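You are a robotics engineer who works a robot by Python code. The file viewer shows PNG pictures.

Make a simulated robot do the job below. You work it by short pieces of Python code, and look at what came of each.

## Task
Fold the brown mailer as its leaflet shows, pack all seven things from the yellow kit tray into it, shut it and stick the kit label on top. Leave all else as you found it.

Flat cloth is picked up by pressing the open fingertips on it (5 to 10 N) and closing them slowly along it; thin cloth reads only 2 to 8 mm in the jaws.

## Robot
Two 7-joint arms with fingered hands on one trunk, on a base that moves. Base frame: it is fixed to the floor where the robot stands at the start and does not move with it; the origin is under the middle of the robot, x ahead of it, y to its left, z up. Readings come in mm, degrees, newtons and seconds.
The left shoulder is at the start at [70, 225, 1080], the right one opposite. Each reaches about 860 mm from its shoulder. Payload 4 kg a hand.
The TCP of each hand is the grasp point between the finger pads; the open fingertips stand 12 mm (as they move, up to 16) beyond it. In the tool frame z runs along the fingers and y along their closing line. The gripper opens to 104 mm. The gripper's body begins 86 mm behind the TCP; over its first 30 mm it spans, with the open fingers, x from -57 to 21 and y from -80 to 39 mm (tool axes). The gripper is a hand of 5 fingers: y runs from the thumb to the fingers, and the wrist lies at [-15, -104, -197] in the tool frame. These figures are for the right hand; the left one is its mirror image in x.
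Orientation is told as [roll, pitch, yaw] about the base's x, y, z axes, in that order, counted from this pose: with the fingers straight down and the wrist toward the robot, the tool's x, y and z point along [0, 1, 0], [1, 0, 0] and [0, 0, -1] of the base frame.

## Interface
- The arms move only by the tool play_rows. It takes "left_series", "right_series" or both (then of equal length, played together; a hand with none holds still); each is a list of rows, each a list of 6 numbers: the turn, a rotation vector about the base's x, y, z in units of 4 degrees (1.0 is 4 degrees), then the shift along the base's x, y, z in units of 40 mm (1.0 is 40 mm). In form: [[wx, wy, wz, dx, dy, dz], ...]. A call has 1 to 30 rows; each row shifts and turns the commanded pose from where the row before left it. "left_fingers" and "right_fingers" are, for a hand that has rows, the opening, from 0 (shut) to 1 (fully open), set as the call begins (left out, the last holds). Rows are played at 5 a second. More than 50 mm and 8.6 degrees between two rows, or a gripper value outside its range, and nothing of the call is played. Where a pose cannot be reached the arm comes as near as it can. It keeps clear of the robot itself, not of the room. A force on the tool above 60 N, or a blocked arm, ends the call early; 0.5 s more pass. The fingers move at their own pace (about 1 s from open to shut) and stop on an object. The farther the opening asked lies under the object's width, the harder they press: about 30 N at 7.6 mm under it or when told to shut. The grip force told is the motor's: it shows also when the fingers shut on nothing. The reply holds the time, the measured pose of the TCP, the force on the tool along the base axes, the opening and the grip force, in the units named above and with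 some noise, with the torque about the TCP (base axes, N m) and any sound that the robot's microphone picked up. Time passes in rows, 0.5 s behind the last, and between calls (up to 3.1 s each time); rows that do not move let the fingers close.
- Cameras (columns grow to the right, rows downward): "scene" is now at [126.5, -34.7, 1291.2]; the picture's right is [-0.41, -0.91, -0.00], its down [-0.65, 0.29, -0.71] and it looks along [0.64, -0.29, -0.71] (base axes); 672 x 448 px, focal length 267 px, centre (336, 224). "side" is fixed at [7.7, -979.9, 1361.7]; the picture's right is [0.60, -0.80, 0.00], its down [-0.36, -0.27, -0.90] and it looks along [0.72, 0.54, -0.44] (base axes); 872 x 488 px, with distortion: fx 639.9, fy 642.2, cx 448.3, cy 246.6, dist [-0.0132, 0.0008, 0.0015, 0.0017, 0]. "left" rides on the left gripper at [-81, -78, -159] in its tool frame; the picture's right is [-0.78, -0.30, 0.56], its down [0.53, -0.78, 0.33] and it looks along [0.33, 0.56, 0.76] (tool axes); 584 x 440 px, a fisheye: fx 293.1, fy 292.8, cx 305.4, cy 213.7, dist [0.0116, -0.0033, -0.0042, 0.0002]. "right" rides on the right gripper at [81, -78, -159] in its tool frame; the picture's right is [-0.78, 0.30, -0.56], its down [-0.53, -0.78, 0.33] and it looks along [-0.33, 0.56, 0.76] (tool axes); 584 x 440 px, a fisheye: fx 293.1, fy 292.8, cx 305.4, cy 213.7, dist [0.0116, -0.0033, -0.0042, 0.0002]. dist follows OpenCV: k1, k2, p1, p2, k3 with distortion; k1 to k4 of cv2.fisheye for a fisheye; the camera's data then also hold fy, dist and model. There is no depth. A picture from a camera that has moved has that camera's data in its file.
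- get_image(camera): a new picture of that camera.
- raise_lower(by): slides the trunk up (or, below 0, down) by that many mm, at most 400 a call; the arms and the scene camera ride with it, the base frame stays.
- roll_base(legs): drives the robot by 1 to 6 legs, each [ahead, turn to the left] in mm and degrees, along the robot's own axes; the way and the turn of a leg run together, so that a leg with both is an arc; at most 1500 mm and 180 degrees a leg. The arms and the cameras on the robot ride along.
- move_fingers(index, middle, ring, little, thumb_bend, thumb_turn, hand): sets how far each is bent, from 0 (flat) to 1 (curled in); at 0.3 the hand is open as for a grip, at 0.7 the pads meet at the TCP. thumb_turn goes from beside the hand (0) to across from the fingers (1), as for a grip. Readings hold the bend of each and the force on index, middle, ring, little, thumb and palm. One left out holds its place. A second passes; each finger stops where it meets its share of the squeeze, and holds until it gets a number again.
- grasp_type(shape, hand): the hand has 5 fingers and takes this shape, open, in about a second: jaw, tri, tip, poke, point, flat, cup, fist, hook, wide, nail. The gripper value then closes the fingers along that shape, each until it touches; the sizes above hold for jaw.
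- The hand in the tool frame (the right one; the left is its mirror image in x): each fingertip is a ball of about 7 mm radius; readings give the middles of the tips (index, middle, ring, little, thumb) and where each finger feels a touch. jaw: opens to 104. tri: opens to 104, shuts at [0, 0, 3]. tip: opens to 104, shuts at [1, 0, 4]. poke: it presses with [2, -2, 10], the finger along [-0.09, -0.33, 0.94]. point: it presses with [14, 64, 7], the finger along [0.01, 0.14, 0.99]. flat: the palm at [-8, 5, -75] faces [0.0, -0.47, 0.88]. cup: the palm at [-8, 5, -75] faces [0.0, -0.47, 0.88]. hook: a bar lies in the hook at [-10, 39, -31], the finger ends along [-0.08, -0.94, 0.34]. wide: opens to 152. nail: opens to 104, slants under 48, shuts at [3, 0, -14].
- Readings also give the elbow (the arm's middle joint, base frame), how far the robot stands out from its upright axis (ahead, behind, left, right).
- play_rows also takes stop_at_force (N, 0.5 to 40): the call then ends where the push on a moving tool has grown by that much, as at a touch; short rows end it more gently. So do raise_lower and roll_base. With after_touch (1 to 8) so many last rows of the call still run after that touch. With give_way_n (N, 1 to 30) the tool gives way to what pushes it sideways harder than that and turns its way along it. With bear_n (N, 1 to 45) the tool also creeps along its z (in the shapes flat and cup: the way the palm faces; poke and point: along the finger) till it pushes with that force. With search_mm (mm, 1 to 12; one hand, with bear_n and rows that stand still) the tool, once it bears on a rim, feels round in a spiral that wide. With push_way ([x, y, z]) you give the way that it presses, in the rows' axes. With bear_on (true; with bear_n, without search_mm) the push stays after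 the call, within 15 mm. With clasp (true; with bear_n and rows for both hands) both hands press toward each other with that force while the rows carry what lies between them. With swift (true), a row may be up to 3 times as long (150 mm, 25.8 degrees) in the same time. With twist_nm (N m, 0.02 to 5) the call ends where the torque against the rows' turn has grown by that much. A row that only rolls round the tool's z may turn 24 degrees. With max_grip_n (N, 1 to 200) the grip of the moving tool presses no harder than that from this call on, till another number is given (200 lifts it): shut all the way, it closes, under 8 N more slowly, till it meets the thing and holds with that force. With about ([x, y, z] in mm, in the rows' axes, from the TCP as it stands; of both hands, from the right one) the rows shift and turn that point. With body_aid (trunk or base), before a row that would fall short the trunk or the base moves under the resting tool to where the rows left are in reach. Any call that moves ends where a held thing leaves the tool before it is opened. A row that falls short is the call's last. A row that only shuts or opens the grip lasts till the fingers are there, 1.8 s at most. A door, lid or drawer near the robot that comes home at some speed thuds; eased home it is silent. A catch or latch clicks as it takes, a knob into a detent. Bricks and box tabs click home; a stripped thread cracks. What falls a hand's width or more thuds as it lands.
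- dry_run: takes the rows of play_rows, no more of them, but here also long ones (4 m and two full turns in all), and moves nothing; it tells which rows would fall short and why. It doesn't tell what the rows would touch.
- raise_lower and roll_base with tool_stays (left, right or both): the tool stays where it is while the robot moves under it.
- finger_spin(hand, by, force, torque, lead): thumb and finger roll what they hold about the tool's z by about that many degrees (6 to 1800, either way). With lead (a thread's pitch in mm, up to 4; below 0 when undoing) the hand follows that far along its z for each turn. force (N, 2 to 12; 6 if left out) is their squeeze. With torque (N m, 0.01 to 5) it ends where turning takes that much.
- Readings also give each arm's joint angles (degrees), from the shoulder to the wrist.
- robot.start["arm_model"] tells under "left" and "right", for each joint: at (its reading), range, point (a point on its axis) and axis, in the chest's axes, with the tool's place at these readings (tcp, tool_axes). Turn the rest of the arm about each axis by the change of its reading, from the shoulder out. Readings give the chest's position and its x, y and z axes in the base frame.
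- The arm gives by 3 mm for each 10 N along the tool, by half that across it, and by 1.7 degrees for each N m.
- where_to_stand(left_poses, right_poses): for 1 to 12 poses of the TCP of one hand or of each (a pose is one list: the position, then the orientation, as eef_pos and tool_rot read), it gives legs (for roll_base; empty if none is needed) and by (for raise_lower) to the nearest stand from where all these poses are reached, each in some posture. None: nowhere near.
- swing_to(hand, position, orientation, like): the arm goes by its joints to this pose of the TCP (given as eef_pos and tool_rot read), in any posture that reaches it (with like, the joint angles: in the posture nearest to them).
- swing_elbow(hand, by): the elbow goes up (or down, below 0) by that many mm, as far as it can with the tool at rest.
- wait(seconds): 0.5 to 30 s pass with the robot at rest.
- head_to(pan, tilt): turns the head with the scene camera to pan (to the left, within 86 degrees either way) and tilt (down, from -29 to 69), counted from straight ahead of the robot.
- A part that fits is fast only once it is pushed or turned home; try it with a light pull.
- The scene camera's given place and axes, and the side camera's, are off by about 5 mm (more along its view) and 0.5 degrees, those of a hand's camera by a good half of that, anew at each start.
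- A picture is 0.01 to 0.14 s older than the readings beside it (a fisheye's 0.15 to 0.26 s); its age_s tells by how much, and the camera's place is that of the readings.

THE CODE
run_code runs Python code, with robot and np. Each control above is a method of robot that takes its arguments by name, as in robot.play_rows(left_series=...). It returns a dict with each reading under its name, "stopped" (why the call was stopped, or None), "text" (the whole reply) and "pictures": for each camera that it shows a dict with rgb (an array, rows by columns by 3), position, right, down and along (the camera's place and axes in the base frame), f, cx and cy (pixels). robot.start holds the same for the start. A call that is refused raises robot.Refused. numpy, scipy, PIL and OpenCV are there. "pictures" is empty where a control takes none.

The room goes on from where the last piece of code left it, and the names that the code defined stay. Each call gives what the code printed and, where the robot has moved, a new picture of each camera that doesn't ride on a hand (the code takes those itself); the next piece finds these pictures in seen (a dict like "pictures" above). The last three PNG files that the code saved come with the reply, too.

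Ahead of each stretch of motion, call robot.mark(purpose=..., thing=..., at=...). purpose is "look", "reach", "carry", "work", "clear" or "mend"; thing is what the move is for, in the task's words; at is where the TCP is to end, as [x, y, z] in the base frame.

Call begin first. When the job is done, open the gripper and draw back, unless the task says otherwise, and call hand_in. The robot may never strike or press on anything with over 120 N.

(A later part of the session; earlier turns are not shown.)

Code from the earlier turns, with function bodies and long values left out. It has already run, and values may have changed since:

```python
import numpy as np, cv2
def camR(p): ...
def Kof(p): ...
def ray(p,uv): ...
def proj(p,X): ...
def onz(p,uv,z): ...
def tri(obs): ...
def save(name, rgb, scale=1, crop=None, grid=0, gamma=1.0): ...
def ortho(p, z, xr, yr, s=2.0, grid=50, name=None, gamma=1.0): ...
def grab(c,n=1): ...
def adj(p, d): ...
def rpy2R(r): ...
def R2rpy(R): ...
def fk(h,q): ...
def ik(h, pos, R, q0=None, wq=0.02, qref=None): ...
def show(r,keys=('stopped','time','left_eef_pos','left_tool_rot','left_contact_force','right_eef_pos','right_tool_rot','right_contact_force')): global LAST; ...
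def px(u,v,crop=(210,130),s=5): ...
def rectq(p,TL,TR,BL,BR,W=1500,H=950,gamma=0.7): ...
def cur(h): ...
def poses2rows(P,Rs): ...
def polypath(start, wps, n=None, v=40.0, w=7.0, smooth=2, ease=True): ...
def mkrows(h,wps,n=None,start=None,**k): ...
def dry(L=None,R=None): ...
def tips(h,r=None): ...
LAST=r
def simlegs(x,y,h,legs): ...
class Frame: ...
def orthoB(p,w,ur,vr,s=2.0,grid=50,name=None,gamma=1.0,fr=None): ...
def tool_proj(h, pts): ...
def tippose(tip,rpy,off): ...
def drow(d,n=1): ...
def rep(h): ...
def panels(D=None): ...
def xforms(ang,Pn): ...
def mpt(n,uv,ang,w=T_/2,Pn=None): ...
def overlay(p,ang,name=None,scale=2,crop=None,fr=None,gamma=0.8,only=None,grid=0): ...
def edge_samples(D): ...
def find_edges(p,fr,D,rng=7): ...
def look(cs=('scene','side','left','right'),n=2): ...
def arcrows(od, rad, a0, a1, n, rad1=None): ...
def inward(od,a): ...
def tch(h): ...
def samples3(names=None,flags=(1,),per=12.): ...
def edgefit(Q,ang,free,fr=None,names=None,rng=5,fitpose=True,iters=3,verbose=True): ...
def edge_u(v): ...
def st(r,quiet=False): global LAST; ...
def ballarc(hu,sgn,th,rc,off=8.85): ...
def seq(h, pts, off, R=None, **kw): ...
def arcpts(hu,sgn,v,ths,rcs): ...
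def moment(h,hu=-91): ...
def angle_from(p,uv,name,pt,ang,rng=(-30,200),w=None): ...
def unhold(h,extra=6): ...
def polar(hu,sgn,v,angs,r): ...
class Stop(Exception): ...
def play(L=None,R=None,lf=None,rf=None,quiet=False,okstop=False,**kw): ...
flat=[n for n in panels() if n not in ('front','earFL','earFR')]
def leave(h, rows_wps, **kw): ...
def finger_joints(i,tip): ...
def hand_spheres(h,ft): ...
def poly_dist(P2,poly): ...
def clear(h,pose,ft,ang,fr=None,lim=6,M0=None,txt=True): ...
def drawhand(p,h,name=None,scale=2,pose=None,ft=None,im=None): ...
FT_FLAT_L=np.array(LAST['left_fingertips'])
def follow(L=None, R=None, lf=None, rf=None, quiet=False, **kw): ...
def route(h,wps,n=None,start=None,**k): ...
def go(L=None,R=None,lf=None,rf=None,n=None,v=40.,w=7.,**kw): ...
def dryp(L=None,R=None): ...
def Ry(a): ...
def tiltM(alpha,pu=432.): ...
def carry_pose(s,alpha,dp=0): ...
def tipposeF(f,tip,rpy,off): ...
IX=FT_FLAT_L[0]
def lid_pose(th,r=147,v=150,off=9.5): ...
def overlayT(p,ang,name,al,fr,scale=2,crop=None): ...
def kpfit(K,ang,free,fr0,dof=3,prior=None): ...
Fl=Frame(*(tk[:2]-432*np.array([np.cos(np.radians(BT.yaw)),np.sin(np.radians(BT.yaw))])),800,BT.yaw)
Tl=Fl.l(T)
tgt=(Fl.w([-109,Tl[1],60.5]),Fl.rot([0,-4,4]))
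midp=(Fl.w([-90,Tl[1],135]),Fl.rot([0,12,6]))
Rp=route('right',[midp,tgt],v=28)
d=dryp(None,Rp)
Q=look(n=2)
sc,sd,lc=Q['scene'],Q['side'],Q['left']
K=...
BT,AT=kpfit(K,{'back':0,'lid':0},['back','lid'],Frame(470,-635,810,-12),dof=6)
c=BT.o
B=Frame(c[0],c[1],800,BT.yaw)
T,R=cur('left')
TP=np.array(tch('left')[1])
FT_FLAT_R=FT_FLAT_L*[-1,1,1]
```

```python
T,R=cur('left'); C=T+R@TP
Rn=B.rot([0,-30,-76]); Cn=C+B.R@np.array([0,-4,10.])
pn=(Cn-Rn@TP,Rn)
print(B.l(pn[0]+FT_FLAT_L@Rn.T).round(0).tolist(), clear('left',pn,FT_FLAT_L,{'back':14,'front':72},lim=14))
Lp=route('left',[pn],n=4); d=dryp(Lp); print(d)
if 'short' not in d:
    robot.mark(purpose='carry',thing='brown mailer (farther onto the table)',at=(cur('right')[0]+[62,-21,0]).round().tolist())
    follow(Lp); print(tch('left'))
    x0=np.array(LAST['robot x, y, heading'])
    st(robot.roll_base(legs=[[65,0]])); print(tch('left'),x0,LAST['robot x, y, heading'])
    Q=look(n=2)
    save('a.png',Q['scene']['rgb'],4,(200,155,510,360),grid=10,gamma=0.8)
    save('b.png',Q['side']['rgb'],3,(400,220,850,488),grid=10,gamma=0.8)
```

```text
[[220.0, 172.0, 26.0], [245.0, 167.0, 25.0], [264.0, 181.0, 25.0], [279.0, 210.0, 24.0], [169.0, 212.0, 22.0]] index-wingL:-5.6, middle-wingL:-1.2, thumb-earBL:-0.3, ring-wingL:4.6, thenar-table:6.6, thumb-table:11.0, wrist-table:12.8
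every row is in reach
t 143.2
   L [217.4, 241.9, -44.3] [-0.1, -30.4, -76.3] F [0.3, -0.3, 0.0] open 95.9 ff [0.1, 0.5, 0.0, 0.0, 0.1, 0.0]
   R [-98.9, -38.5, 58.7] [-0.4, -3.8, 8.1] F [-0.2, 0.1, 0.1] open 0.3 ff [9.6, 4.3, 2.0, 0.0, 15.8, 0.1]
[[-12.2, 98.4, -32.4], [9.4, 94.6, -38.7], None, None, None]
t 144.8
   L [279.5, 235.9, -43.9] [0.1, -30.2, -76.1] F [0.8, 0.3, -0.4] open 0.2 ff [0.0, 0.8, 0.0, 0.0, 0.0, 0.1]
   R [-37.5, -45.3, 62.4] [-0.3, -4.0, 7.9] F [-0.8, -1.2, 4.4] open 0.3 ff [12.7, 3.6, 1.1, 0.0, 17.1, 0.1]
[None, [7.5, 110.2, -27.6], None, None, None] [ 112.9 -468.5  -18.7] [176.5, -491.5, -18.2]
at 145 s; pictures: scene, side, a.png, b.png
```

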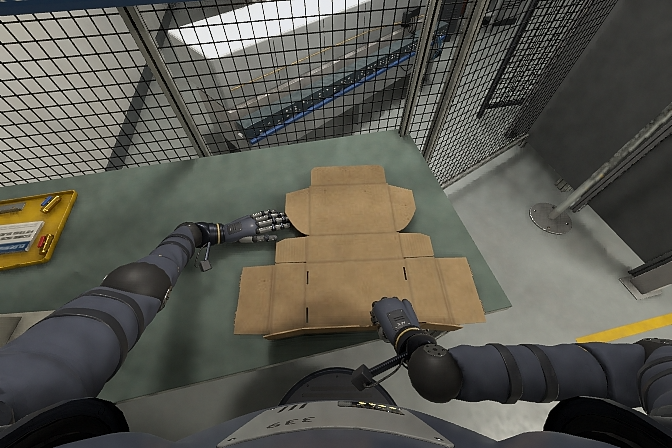

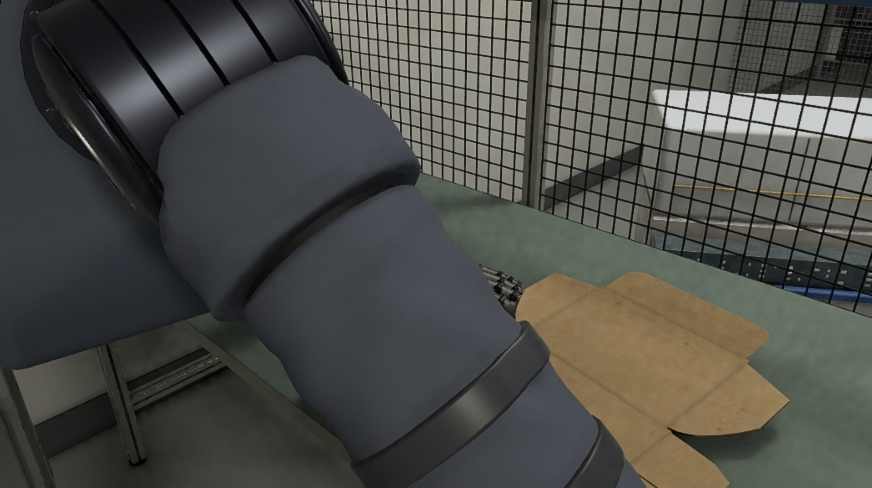

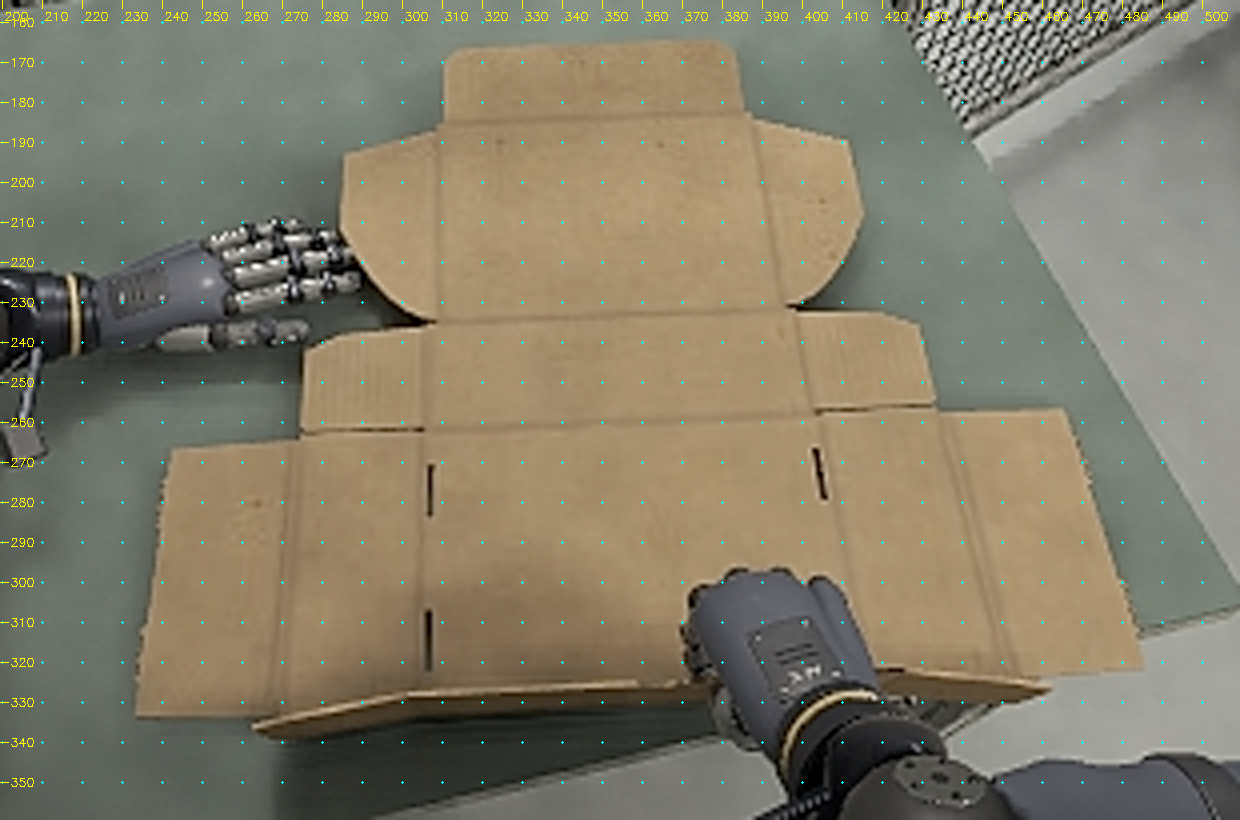

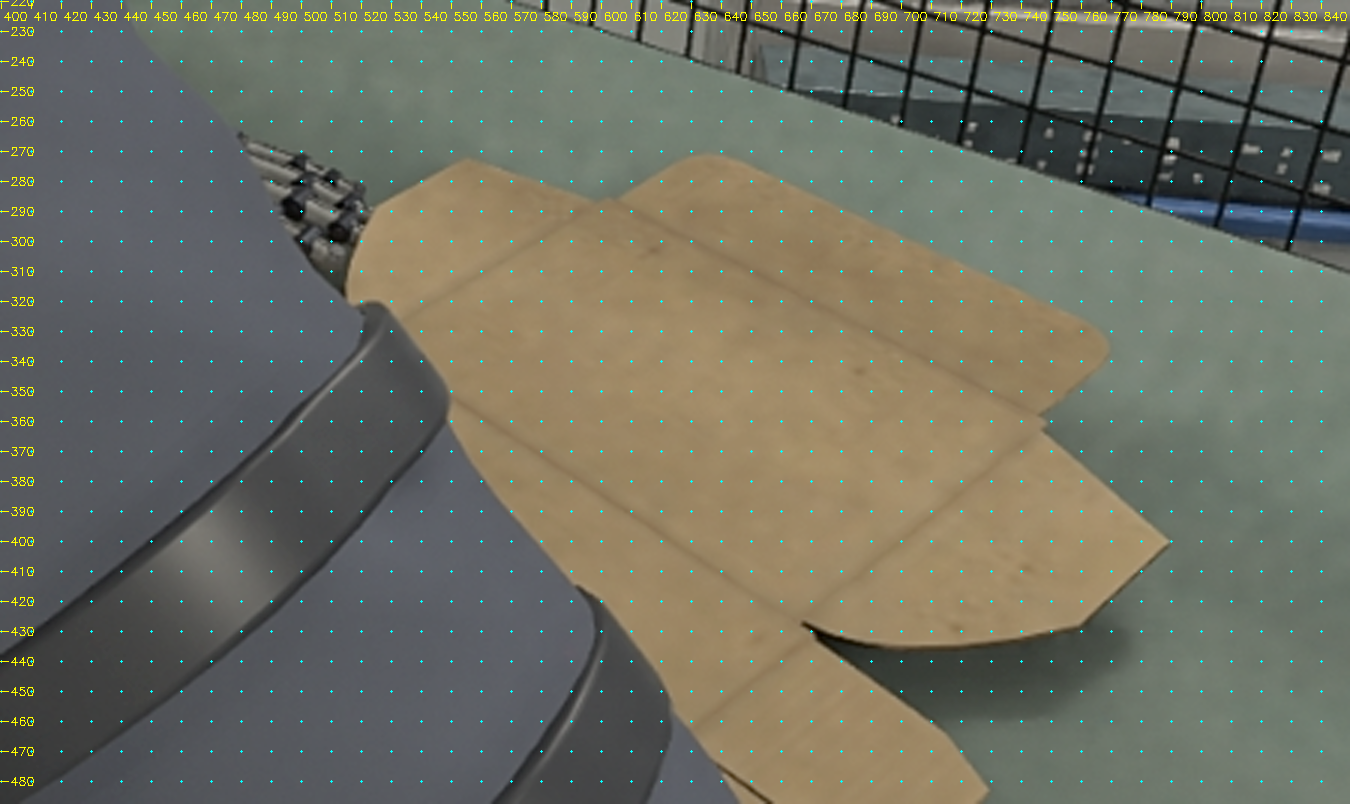

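```python
sc,sd=Q['scene'],Q['side']
K=[(sc,'wingL',(323,201),(285,193.3)),(sc,'wingR',(323,-201),(411.3,189.3)),(sc,'wingR',(253,-201),(415,207.5)),
(sc,'inL',(86.5,309.5),(242.3,266.7)),(sc,'inL',(-86.5,309.5),(233.3,333.3)),(sc,'inR',(86.5,-309.5),(465.3,256.7)),(sc,'inR',(-86.5,-309.5),(485,321)),
(sc,'earBL',(157,222),(275.7,242)),(sc,'earBL',(94,135.7),(305.5,261.7)),(sc,'earBR',(94,-135.7),(403,257)),
(sd,'wingR',(323,-201),(789,400.3)),(sd,'wingR',(253,-201),(760.5,428)),(sd,'wingL',(323,201),(555.5,272.3))]
BT,AT=kpfit(K,{'back':4,'lid':1},['back'],Frame(520,-660,806,-14),dof=6)
c=BT.o; B=Frame(c[0],c[1],800,BT.yaw); print(B.o,B.yaw,'edge',edge_u(210),edge_u(0),edge_u(-210))
print(B.l(tips('left')).round(1))
robot.mark(purpose='mend',thing="mailer's lid (fingers farther under its wing)",at=(cur('left')[0]+B.R@[0,-48,0]).round().tolist())
play(R=drow([0,0,0],3),bear_n=12,push_way=[0,0,-1],bear_on=True)
t0=B.l(tips('left'))[0]
RPL=[0,-30,-77]
go(L=[tipposeF(B,[226,146,27],RPL,IX)],v=12); print(tch('left')); print(B.l(tips('left')).round(1))
Q=look(n=1); overlay(Q['scene'],{'front':72,'back':12},'a.png',4,(200,155,510,360))
```

```text
pose [ 513.3 -661.9  811.2] -15.5 tilt [-3.8  1. ] {'back': 1.3} res [0.6 0.4 0.6 0.5 0.9 0.8 0.1 0.5 1.  0.1 1.4 0.8 0.4]
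[ 513.26894148 -661.91078267  800.        ] -15.515409727573463 edge -151.8315486914359 -117.37311503070494 -82.91468136997398
[[213.7 191.8  25. ]
 [240.  187.9  27.1]
 [257.4 203.9  24.6]
 [271.  234.2  25.4]
 [173.6 225.8  25.8]]
t 145.7
   L [205.2, 263.7, -44.6] [0.0, -30.1, -72.7] F [0.7, -0.4, -1.4] open 0.2 ff [0.0, 0.9, 0.0, 0.0, 0.0, 0.1]
   R [-92.9, -35.5, 60.4] [-0.2, -4.1, 11.3] F [-1.3, -3.1, 12.0] open 0.3 ff [12.8, 3.7, 1.3, 0.0, 18.4, 0.0]
   >> left hand out of reach, approached as far as the arm can: row 3 (row 3: the arm is stretched; short by 10.0 mm and 1.0 degrees)
t 147.2
   L [206.8, 248.9, -42.7] [-0.1, -30.2, -73.9] F [0.1, 1.5, -1.0] open 0.2 ff [0.0, 1.3, 0.0, 0.0, 0.0, 0.0]
   R [-93.2, -35.7, 60.0] [-0.1, -4.1, 11.3] F [-1.0, 0.5, 11.4] open 0.3 ff [11.6, 4.1, 1.3, 0.1, 17.1, 0.0]
   >> left hand out of reach, approached as far as the arm can: row 3 (row 3: the arm is stretched; short by 10.0 mm and 1.0 degrees)
Traceback (most recent call last):
  File "code62", line 14, in <module>
    go(L=[tipposeF(B,[226,146,27],RPL,IX)],v=12); print(tch('left')); print(B.l(tips('left')).round(1))
    ~~^^^^^^^^^^^^^^^^^^^^^^^^^^^^^^^^^^^^^^^^^^
  File "code45", line 44, in go
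    return follow(pl,pr,lf,rf,**kw)
  File "code45", line 32, in follow
    if 'out of reach' in r['text']: st(r); raise Stop('reach')
                                           ^^^^^^^^^^^^^^^^^^^
Stop: reach
at 147 s; pictures: scene, side
```

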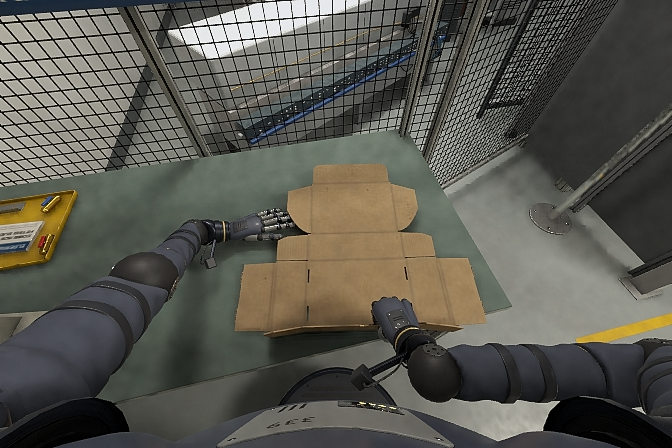

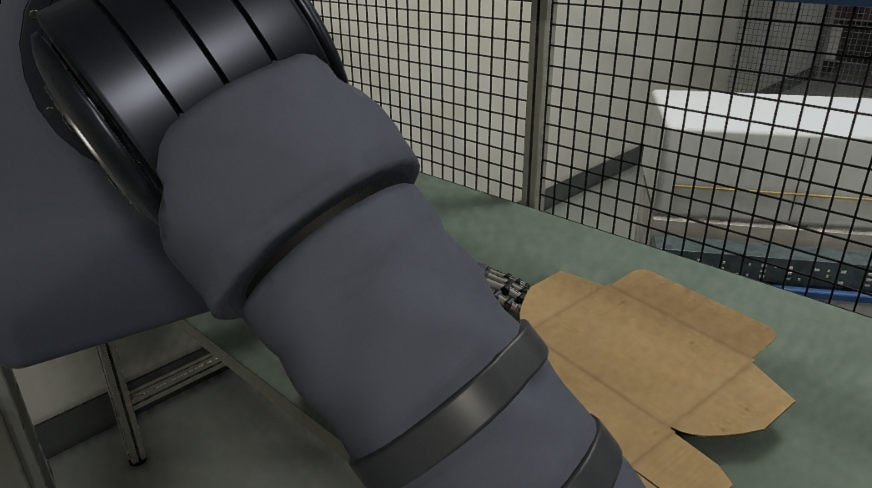

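```python
robot.mark(purpose='reach',thing="mailer's lid (lower the trunk for reach)",at=cur('left')[0].round().tolist())
st(robot.raise_lower(by=-60,tool_stays='both')); print(tch('left'),LAST['chest position'],LAST['right_joint angles'])
Q=look(n=2)
fr,ang=edgefit({c:Q[c] for c in ['scene','side']},{'back':10},['back'],fr=Frame(*B.o,B.yaw-1),rng=5,names=flat)
overlay(Q['scene'],ang,'a.png',4,(200,135,510,360),fr=fr)
B.set(*fr.o,fr.yaw); print(B.l(tips('left')).round(1),'edge',edge_u(-100))
IXR=FT_FLAT_R[0]; RGR=FT_FLAT_R[2]
for rpy,tip in [([0,-24,95],[-2,-100,9.5]),([-8,-24,95],[0,-100,9.5]),([-8,-24,100],[0,-100,9.5])]:
    hp=tipposeF(B,tip,rpy,RGR); print(rpy,B.l(hp[0]+FT_FLAT_R@hp[1].T).round(0).tolist())
    for th in (140,150,157): print('   ',th,clear('right',hp,FT_FLAT_R,{'front':72,'back':th,'earFR':-8},lim=6))
```

```text
t 149.8
   L [209.1, 249.2, -42.7] [-0.1, -30.1, -73.9] F [0.3, 0.5, -0.6] open 0.2 ff [0.0, 1.1, 0.0, 0.0, 0.0, 0.0]
   R [-94.6, -35.1, 61.6] [-0.2, -4.1, 11.3] F [-1.6, 1.2, 10.8] open 0.3 ff [13.2, 3.4, 0.8, 0.0, 17.8, 0.0]
   >> right hand out of reach, approached as far as the arm can: row 1
[None, [5.7, 108.7, -25.2], None, None, None] [177.1, -489.1, 1261.8] [23.9, 46.4, -88.7, 141.4, -15.0, -85.4, 76.8]
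pose [ 524.8 -664.6  -16.6] {'back': np.float64(11.5)} n [90, 47] rms 1.93
[[201.7 180.8  26.1]
 [226.7 177.5  25.3]
 [245.4 192.7  25.6]
 [259.1 222.9  26.4]
 [161.8 214.9  27.1]] edge -111.31901678772255
[0, -24, 95] [[-47.0, -105.0, 10.0], [-25.0, -92.0, 8.0], [-2.0, -100.0, 10.0], [21.0, -122.0, 11.0], [-82.0, -160.0, 11.0]]
    140 middle-base:-1.6, ring-base:-0.2, index-base:0.0, middle-table:0.8, thumb-sideR:1.0, little-base:1.4, ring-table:2.2, index-table:2.4, thenar-sideR:3.2, thumb-table:3.4, thenar-rimR:3.5, thenar-inR:3.7, little-table:3.8, thenar-table:5.6, thumb-earFR:5.7
    150 palm-earBR:-5.7, middle-base:-1.6, ring-base:-0.2, index-base:0.0, little-earBR:0.2, middle-table:0.8, thumb-sideR:1.0, little-base:1.4, ring-table:2.2, index-table:2.4, thenar-sideR:3.2, thumb-table:3.4, thenar-rimR:3.5, thenar-inR:3.7, little-table:3.8, thenar-table:5.6, thumb-earFR:5.7
    157 palm-earBR:-11.4, little-earBR:-8.9, middle-base:-1.6, ring-base:-0.2, index-base:0.0, little-back:0.1, middle-table:0.8, thumb-sideR:1.0, little-base:1.4, ring-table:2.2, index-table:2.4, thenar-sideR:3.2, thumb-table:3.4, thenar-rimR:3.5, thenar-inR:3.7, little-table:3.8, thenar-table:5.6, thumb-earFR:5.7
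[-8, -24, 95] [[-45.0, -103.0, 4.0], [-22.0, -91.0, 5.0], [0.0, -100.0, 10.0], [21.0, -124.0, 14.0], [-83.0, -155.0, 0.0]]
    140 thumb-sideR:-9.4, thumb-table:-7.7, index-base:-5.8, middle-base:-4.4, thenar-sideR:-4.4, thenar-rimR:-3.5, index-table:-3.4, thenar-inR:-2.7, middle-table:-2.0, thenar-table:-2.0, ring-base:-0.2, thumb-rimR:1.7, ring-table:2.2, thumb-earFR:2.7, little-base:4.0, middle-sideR:4.9
    150 thumb-sideR:-9.4, thumb-table:-7.7, index-base:-5.8, middle-base:-4.4, thenar-sideR:-4.4, thenar-rimR:-3.5, index-table:-3.4, thenar-inR:-2.7, middle-table:-2.0, thenar-table:-2.0, palm-earBR:-0.5, ring-base:-0.2, thumb-rimR:1.7, ring-table:2.2, little-earBR:2.4, thumb-earFR:2.7, little-base:4.0, middle-sideR:4.9
    157 thumb-sideR:-9.4, thumb-table:-7.7, little-earBR:-7.3, index-base:-5.8, palm-earBR:-5.1, middle-base:-4.4, thenar-sideR:-4.4, thenar-rimR:-3.5, index-table:-3.4, thenar-inR:-2.7, middle-table:-2.0, thenar-table:-2.0, little-back:-1.2, ring-base:-0.2, thumb-rimR:1.7, ring-table:2.2, thumb-earFR:2.7, little-wingR:3.9, little-base:4.0, middle-sideR:4.9
[-8, -24, 100] [[-45.0, -106.0, 4.0], [-23.0, -93.0, 5.0], [0.0, -100.0, 10.0], [23.0, -122.0, 14.0], [-78.0, -162.0, 0.0]]
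    140 thumb-sideR:-9.4, thumb-table:-7.7, index-base:-5.8, middle-base:-4.4, thenar-sideR:-4.4, thenar-rimR:-3.5, index-table:-3.4, thenar-inR:-3.0, middle-table:-2.0, thenar-table:-2.0, thumb-rimR:-1.0, ring-base:-0.2, ring-table:2.2, little-base:4.0, middle-sideR:4.4, palm-earBR:4.5, thumb-inR:4.7, index-sideR:5.0
    150 thumb-sideR:-9.4, palm-earBR:-7.7, thumb-table:-7.7, index-base:-5.8, middle-base:-4.4, thenar-sideR:-4.4, thenar-rimR:-3.5, index-table:-3.4, thenar-inR:-3.0, middle-table:-2.0, thenar-table:-2.0, little-earBR:-1.8, thumb-rimR:-1.0, ring-base:-0.2, ring-table:2.2, little-base:4.0, middle-sideR:4.4, thumb-inR:4.7, index-sideR:5.0, little-back:5.6
    157 palm-earBR:-11.2, little-earBR:-10.8, thumb-sideR:-9.4, thumb-table:-7.7, index-base:-5.8, middle-base:-4.4, thenar-sideR:-4.4, thenar-rimR:-3.5, index-table:-3.4, thenar-inR:-3.0, little-back:-2.6, middle-table:-2.0, thenar-table:-2.0, thumb-rimR:-1.0, ring-base:-0.2, ring-table:2.2, little-base:4.0, middle-sideR:4.4, thumb-inR:4.7, index-sideR:5.0, ring-earBR:5.3
at 150 s; pictures: scene, side, a.png
```

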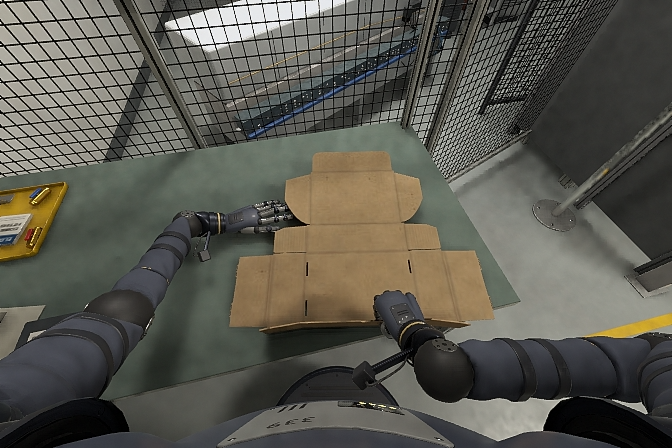

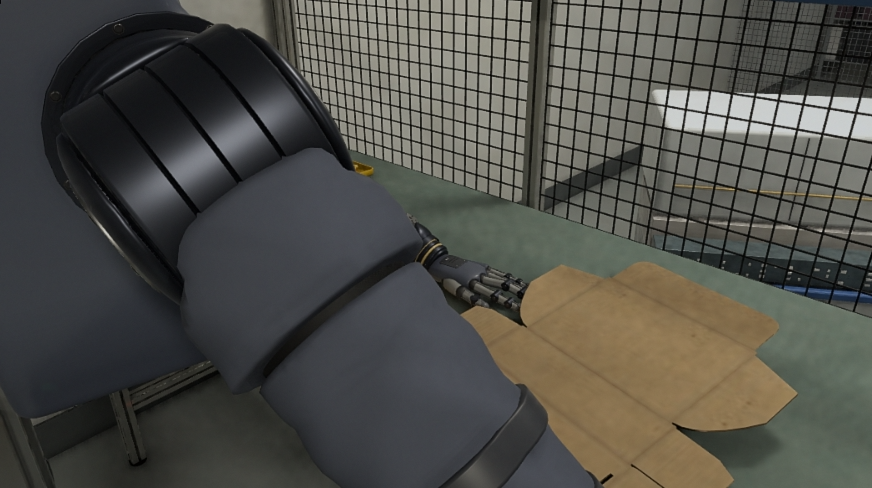

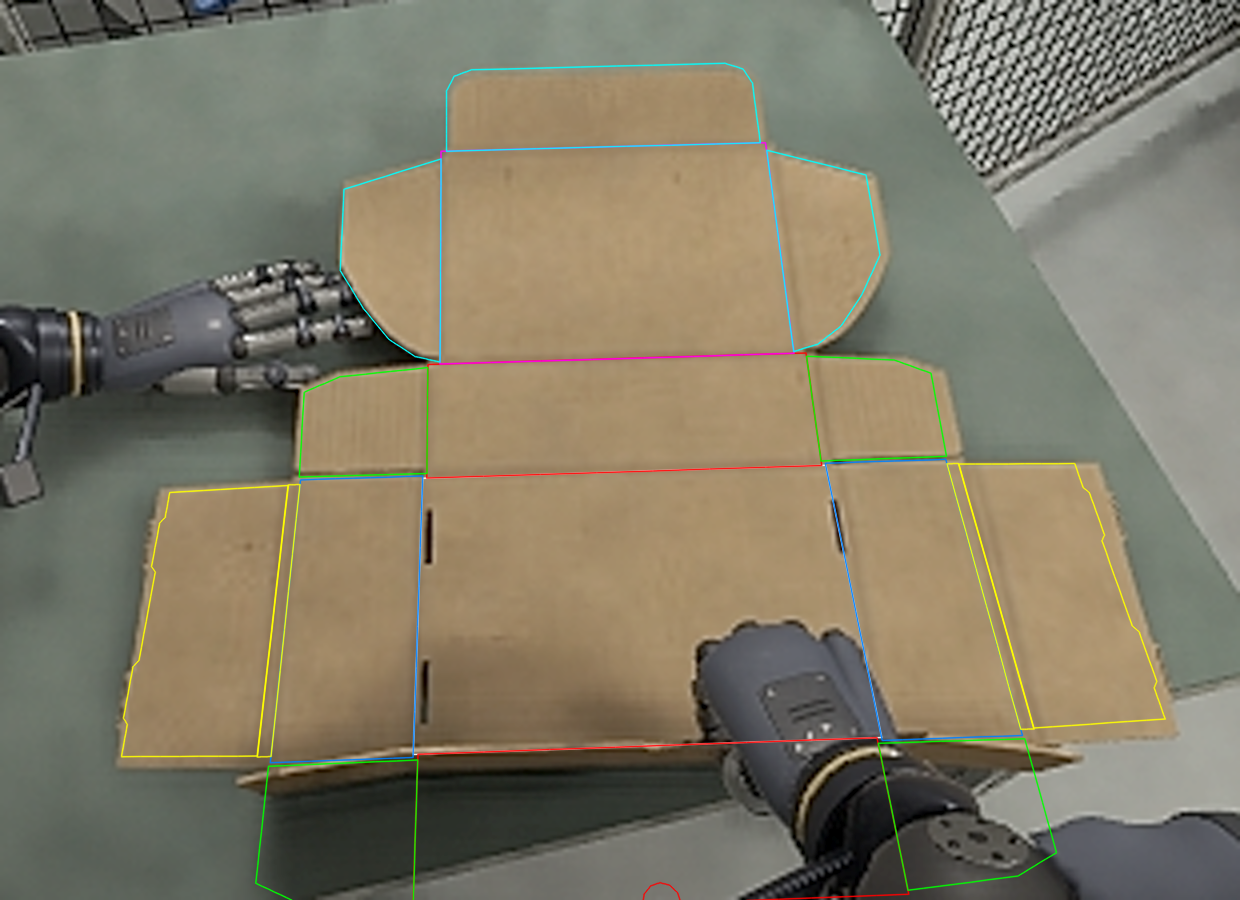

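```python
B.set(514.5,-664,800,-16.6)
T,R=cur('right'); Tl=B.l(T); print(Tl,R2rpy(B.R.T@R))
HR=[3,-21,95]
hp=tipposeF(B,[-6,-98,9],HR,RGR); hp_hi=tipposeF(B,[-6,-105,45],HR,RGR)
print(B.l(hp[0]+FT_FLAT_R@hp[1].T).round(0).tolist()); print(clear('right',hp,FT_FLAT_R,{'front':72,'back':150,'earFR':-8},lim=5))
w1=B.pose([-88,Tl[1],88],[0,9,25]); w2=B.pose([-60,-70,112],[0,6,55]); w3=B.pose([-20,-160,105],[0,-8,88])
Rp=route('right',[w1,w2,w3],v=35)
JAW=np.array([[6,59,3],[-11,59,4],[-28,60,0],[-43,57,-19],[0,-60,2.]])
for p in Rp: print(clear('right',p,JAW,{'front':72,'back':10},lim=6),end=' | ')
print(); print(dryp(None,Rp+route('right',[hp_hi,hp],start=w3)))
```

```text
[-95.72883253 -35.21634028  61.6       ] [-0.2 -4.1 12.4]
[[-51.0, -104.0, 12.0], [-29.0, -91.0, 8.0], [-6.0, -98.0, 9.0], [18.0, -120.0, 11.0], [-85.0, -159.0, 18.0]]
palm-earBR:-7.2, little-earBR:-1.9, middle-base:-1.5, ring-base:-0.7, middle-table:0.9, little-base:1.2, ring-table:1.7, index-base:1.8, little-table:3.6, index-table:4.2
 |  |  |  |  |  |  |  |  |  |  |  |  |  | 
every row is in reach
at 150 s; pictures: scene, side
```

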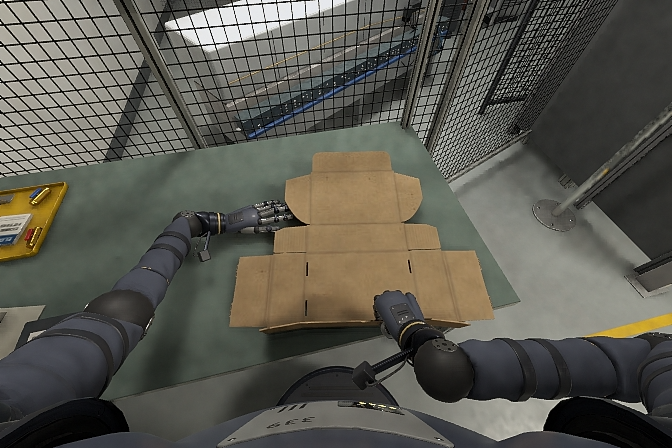

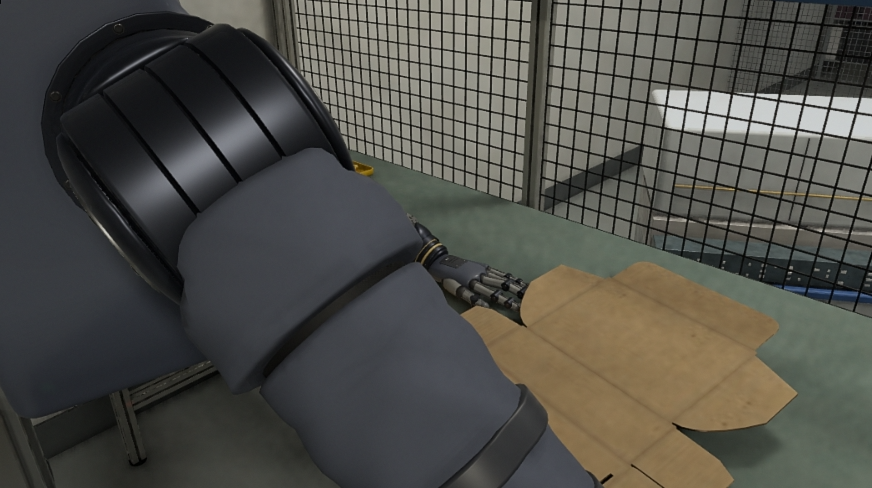

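```python
P=look(['scene','side','left','right'],2)
for k in P: print(k,P[k]['position'],P[k].get('age_s'))
save('s_scene.png',P['scene']['rgb'],2)
save('s_left.png',P['left']['rgb'],2)
save('s_right.png',P['right']['rgb'],2)
rep('left');rep('right')
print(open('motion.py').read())
```

```text
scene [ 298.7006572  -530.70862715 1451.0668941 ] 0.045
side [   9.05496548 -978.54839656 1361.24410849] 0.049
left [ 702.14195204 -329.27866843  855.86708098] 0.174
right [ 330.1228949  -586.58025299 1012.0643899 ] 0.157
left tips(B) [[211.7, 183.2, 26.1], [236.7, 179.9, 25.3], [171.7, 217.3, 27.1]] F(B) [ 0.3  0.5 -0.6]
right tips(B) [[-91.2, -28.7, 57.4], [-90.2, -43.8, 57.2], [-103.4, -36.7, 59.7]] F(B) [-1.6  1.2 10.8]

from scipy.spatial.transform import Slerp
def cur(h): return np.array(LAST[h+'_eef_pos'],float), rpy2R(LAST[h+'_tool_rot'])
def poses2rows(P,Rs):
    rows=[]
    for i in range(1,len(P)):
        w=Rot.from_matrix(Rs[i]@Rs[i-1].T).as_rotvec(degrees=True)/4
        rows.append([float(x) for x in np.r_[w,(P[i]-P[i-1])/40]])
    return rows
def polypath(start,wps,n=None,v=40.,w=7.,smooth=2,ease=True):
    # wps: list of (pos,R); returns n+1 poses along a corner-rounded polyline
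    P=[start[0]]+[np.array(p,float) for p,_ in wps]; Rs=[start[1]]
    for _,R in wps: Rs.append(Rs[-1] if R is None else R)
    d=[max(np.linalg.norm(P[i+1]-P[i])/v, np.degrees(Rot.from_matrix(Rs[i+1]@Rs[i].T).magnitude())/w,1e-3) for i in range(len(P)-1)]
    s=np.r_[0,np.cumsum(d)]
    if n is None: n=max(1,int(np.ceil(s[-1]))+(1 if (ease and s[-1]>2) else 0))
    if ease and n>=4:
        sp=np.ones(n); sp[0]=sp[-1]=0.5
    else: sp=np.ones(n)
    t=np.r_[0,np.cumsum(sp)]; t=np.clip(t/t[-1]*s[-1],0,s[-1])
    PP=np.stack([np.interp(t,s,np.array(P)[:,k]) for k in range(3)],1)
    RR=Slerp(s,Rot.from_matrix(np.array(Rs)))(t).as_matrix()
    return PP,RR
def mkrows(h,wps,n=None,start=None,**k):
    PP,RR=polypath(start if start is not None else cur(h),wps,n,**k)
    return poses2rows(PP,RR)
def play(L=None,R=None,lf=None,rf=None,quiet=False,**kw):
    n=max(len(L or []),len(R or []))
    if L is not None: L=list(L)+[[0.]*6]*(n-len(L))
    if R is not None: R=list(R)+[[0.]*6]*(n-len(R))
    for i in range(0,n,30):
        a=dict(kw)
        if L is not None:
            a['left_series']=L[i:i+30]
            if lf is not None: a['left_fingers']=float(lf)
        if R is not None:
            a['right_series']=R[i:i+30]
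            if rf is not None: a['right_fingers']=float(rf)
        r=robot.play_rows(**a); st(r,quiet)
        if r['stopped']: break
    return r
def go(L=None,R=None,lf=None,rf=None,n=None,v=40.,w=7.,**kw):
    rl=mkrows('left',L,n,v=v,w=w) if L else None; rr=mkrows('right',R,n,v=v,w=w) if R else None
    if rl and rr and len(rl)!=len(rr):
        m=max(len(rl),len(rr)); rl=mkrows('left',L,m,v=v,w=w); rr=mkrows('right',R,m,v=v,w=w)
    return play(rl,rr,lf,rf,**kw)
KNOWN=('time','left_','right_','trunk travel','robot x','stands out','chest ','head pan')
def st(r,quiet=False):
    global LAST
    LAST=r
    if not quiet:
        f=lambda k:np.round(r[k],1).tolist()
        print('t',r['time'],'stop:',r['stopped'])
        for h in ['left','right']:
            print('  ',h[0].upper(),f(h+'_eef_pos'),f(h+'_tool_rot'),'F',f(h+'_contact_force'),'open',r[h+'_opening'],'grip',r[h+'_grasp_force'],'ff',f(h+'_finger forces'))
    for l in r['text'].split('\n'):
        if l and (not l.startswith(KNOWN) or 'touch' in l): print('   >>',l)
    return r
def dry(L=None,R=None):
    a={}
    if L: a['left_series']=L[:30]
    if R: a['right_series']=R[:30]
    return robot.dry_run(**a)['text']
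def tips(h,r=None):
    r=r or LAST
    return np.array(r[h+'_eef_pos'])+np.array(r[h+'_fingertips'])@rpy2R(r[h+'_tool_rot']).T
at 150 s; pictures: s_scene.png, s_left.png, s_right.png
```

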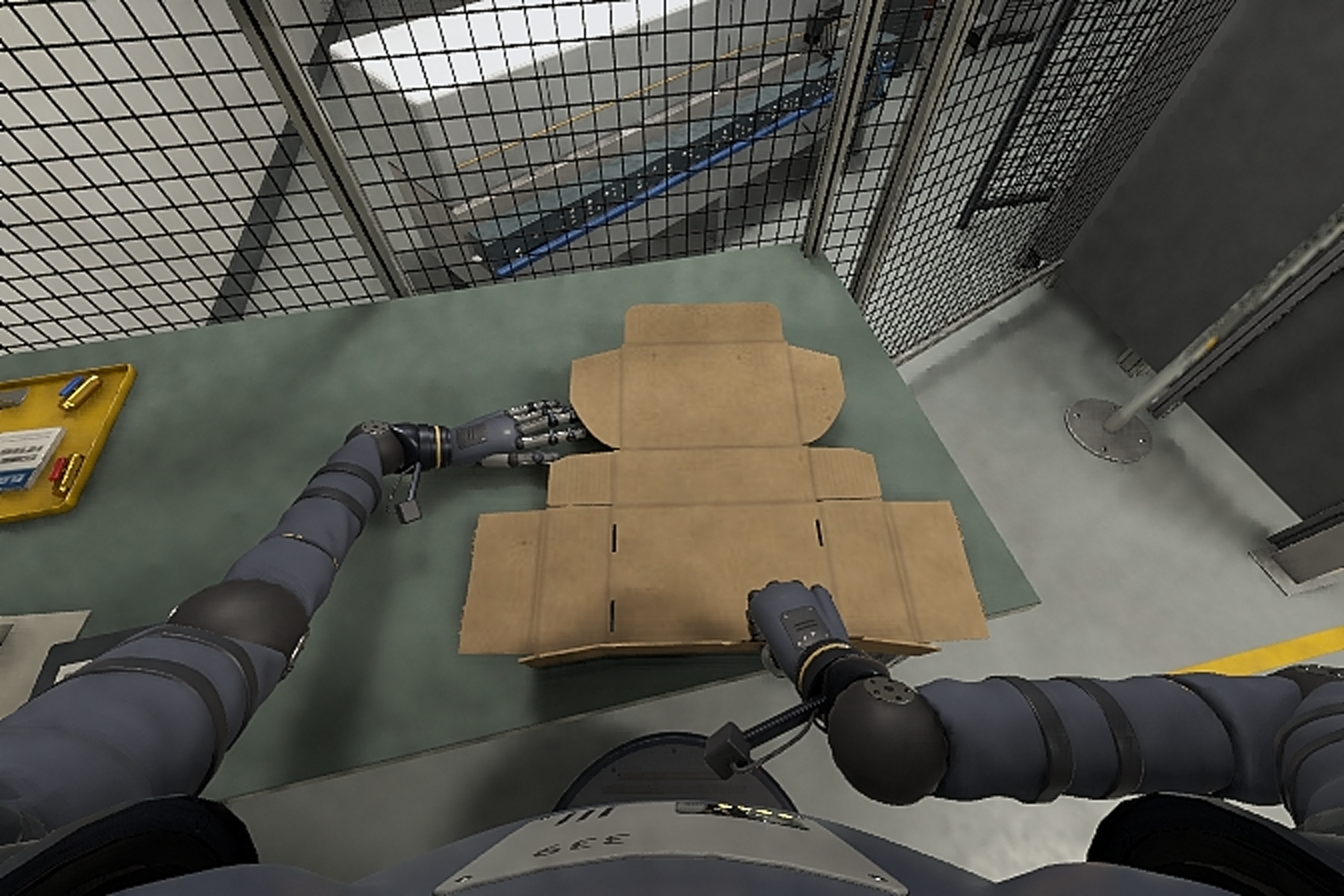

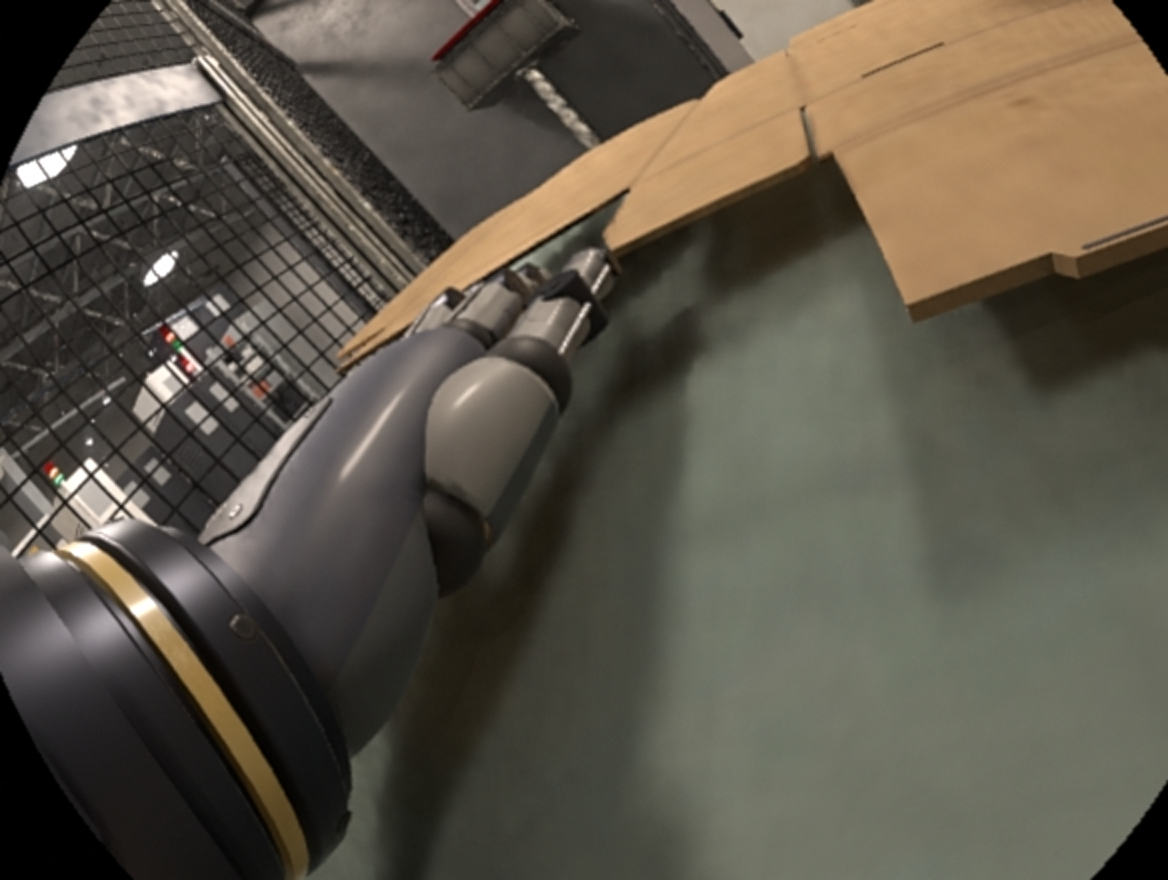

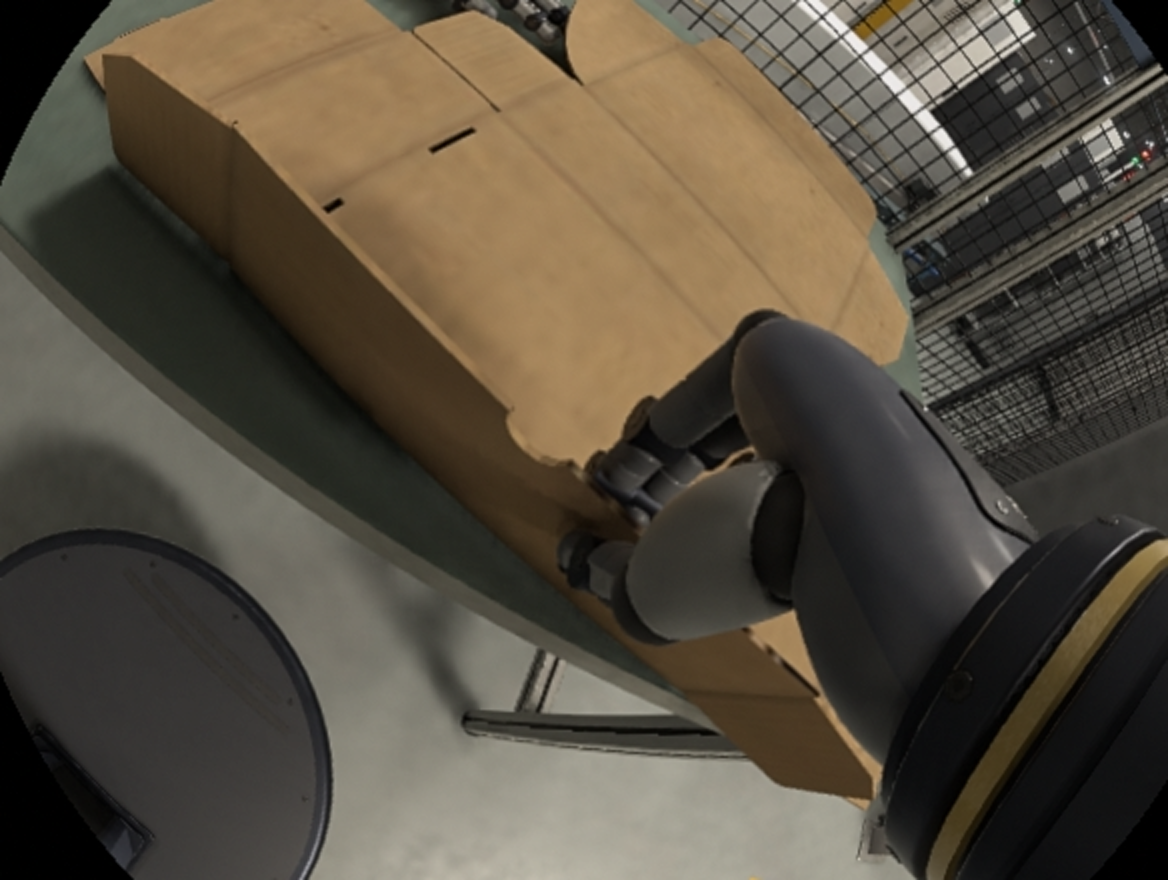

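```python
import os
print(B.o,B.yaw)
for nm in ['w1','w2','w3','hp_hi','hp']:
    p=globals()[nm]; print(nm,B.l(p[0]).round(1),np.round(R2rpy(p[1]),1))
print('FT_FLAT_R',np.round(FT_FLAT_R,1).tolist()); print('JAW',np.round(JAW,1).tolist())
for back,lid in [(140,10),(150,10),(155,10),(155,20)]:
    print(back,lid,clear('right',hp,FT_FLAT_R,dict(front=73,back=back,lid=lid),lim=12))
W=route('right',[w1,w2,w3,hp_hi,hp])
print(len(W),type(W[0]))
print(dryp(R=W))
print(LAST['text'])
```

```text
[ 514.5 -664.   800. ] -16.6
w1 [-88.  -35.2  88. ] [-0.   9.   8.4]
w2 [-60. -70. 112.] [-0.   6.  38.4]
w3 [ -20. -160.  105.] [ 0.  -8.  71.4]
hp_hi [ -32.8 -190.4  -10.9] [  3.  -21.   78.4]
hp [ -32.8 -183.4  -46.9] [  3.  -21.   78.4]
FT_FLAT_R [[12.6, 96.3, -25.0], [-10.6, 105.6, -19.1], [-32.9, 97.3, -24.3], [-53.9, 75.7, -35.7], [52.3, 49.8, -47.5]]
JAW [[6.0, 59.0, 3.0], [-11.0, 59.0, 4.0], [-28.0, 60.0, 0.0], [-43.0, 57.0, -19.0], [0.0, -60.0, 2.0]]
140 10 middle-base:-1.5, ring-base:-0.7, middle-table:0.9, little-base:1.2, thumb-earFR:1.7, ring-table:1.7, index-base:1.8, little-table:3.6, palm-earBR:4.0, index-table:4.2, thumb-sideR:7.4, ring-sideR:8.6, thumb-table:9.8, middle-sideR:10.2, little-sideR:10.6, thenar-sideR:11.2, little-earBR:11.4, thenar-rimR:11.7
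150 10 palm-earBR:-7.2, little-earBR:-1.9, middle-base:-1.5, ring-base:-0.7, middle-table:0.9, little-base:1.2, thumb-earFR:1.7, ring-table:1.7, index-base:1.8, little-table:3.6, index-table:4.2, palm-wingR:6.8, thumb-sideR:7.4, little-wingR:7.5, little-back:7.6, ring-sideR:8.6, thumb-table:9.8, middle-sideR:10.2, little-sideR:10.6, thenar-sideR:11.2, middle-wingR:11.2, ring-wingR:11.5, thenar-rimR:11.7
155 10 palm-earBR:-9.2, little-earBR:-7.3, middle-base:-1.5, ring-base:-0.7, palm-wingR:-0.1, middle-table:0.9, little-base:1.2, little-back:1.2, thumb-earFR:1.7, ring-table:1.7, index-base:1.8, middle-wingR:2.0, little-wingR:3.6, little-table:3.6, ring-wingR:4.0, index-table:4.2, index-wingR:5.1, little-lid:7.1, thumb-sideR:7.4, ring-sideR:8.6, ring-earBR:9.4, thumb-table:9.8, middle-sideR:10.2, little-sideR:10.6, thenar-sideR:11.2, thenar-rimR:11.7
155 20 palm-earBR:-9.2, little-earBR:-7.3, palm-wingR:-6.5, middle-wingR:-3.1, index-wingR:-2.9, middle-base:-1.5, ring-base:-0.7, middle-table:0.9, ring-wingR:1.0, little-base:1.2, little-back:1.2, thumb-earFR:1.7, ring-table:1.7, index-base:1.8, little-wingR:3.1, little-table:3.6, index-table:4.2, little-lid:7.1, thumb-sideR:7.4, index-lid:8.2, ring-sideR:8.6, thumb-wingR:9.3, ring-earBR:9.4, thumb-table:9.8, middle-sideR:10.2, middle-lid:10.6, little-sideR:10.6, ring-lid:10.7, thenar-sideR:11.2, thenar-rimR:11.7, thenar-wingR:11.8
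17 <class 'tuple'>
every row is in reach
time: 149.8
left_eef_pos: [781.4, -477.7, 757.3]
left_tool_rot: [-0.1, -30.1, -89.4]
left_contact_force: [0.4, 0.4, -0.6]
left_torque: [0.04, 0.01, -0.01]
left_opening: 0.2
left_grasp_force: 0.1
left_shape: flat
left_bend: [0.0, 0.0, 0.0, 0.0, 0.32, 0.0]
left_finger forces: [0.0, 1.1, 0.0, 0.0, 0.0, 0.0]
left_fingertips: [[-12.5, 96.0, -23.9], [10.4, 104.7, -17.9], [32.8, 97.1, -22.7], [54.8, 76.0, -35.9], [-40.6, 58.1, -46.9]]
left_touch: [-, [5.7, 108.7, -25.2], -, -, -]
left_joint angles: [31.4, 23.3, -22.3, 39.1, 106.3, -69.7, -106.7]
left_elbow: [520.5, -236.3, 1008.7]
right_eef_pos: [412.7, -670.4, 861.6]
right_tool_rot: [-0.2, -4.1, -4.2]
right_contact_force: [-1.2, 1.6, 10.8]
right_still pressing with: 12
right_torque: [-0.02, 0.0, -0.06]
right_opening: 0.3
right_grasp_force: 18.2
right_shape: jaw
right_bend: [0.7, 0.71, 0.72, 0.72, 0.68, 1.0]
right_finger forces: [13.2, 3.4, 0.8, 0.0, 17.8, 0.0]
right_fingertips: [[5.4, 5.5, 4.6], [-9.5, 3.2, 4.7], [-26.6, -1.6, -0.1], [-42.3, 2.8, -12.3], [0.2, -7.9, 1.3]]
right_touch: [[5.8, 1.5, 3.4], [-8.5, -2.2, 3.5], [-25.9, -7.1, -0.3], -, [-0.8, -4.6, 2.5]]
right_joint angles: [23.9, 46.4, -88.7, 141.4, -15.0, -85.4, 76.8]
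right_elbow: [195.8, -966.9, 1041.8]
right hand out of reach, approached as far as the arm can: row 1
trunk travel left (down, up): [-754.0, 186.0]
robot x, y, heading: [176.5, -491.5, -18.2]
stands out: [646.0, 270.0, 444.0, 514.0]
chest position: [177.1, -489.1, 1261.8]
chest axes: [[0.9487, -0.3163, 0.0006], [0.3163, 0.9487, -0.0005], [-0.0004, 0.0006, 1.0]]
head pan, tilt: [0.1, 55.9]
at 150 s; pictures: scene, side
```

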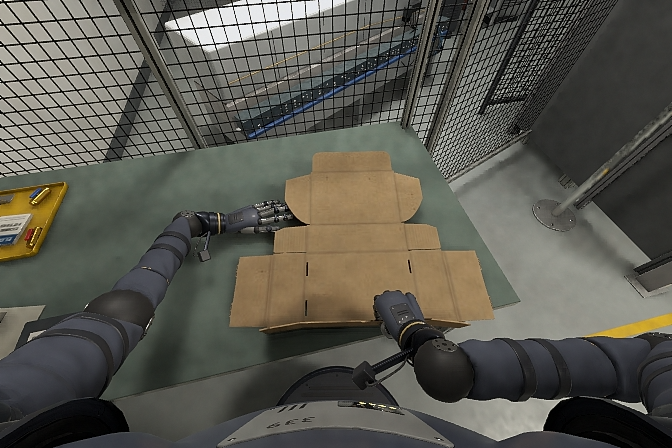

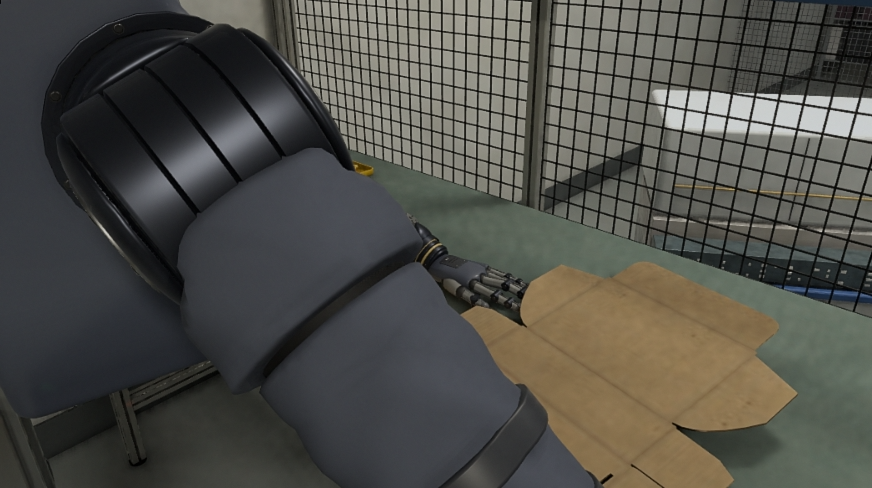

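```python
robot.mark(purpose='reach',thing='base of the brown mailer (to hold it down)',at=hp[0].round(0).tolist())
s0=cur('right')
W=route('right',[w1,w2,w3])
rows=poses2rows([s0[0]]+[p for p,_ in W],[s0[1]]+[R for _,R in W])
rows=[[0,0,0,0,0,8/40.]]+rows
r=robot.play_rows(right_series=rows,right_fingers=0.6); st(r)
print(B.l(cur('right')[0]),B.l(w3[0]))
rep('left')
```

```text
t 153.6
   L [203.1, 252.1, -43.0] [-0.1, -30.1, -72.8] F [0.5, 0.0, -0.1] open 0.2 ff [0.0, 0.1, 0.7, 0.0, 0.0, 0.0]
   R [-21.3, -159.9, 106.6] [-0.1, -7.9, 88.0] F [-0.0, 0.1, 0.4] open 62.3 ff [0.1, 0.0, 0.0, 0.0, 0.0, 0.1]
[ -21.29179449 -159.94908405  106.6       ] [ -20. -160.  105.]
left tips(B) [[212.2, 180.6, 25.8], [237.5, 178.6, 19.9], [172.3, 214.6, 26.8]] F(B) [ 0.5  0.  -0.1]
at 154 s; pictures: scene, side
```

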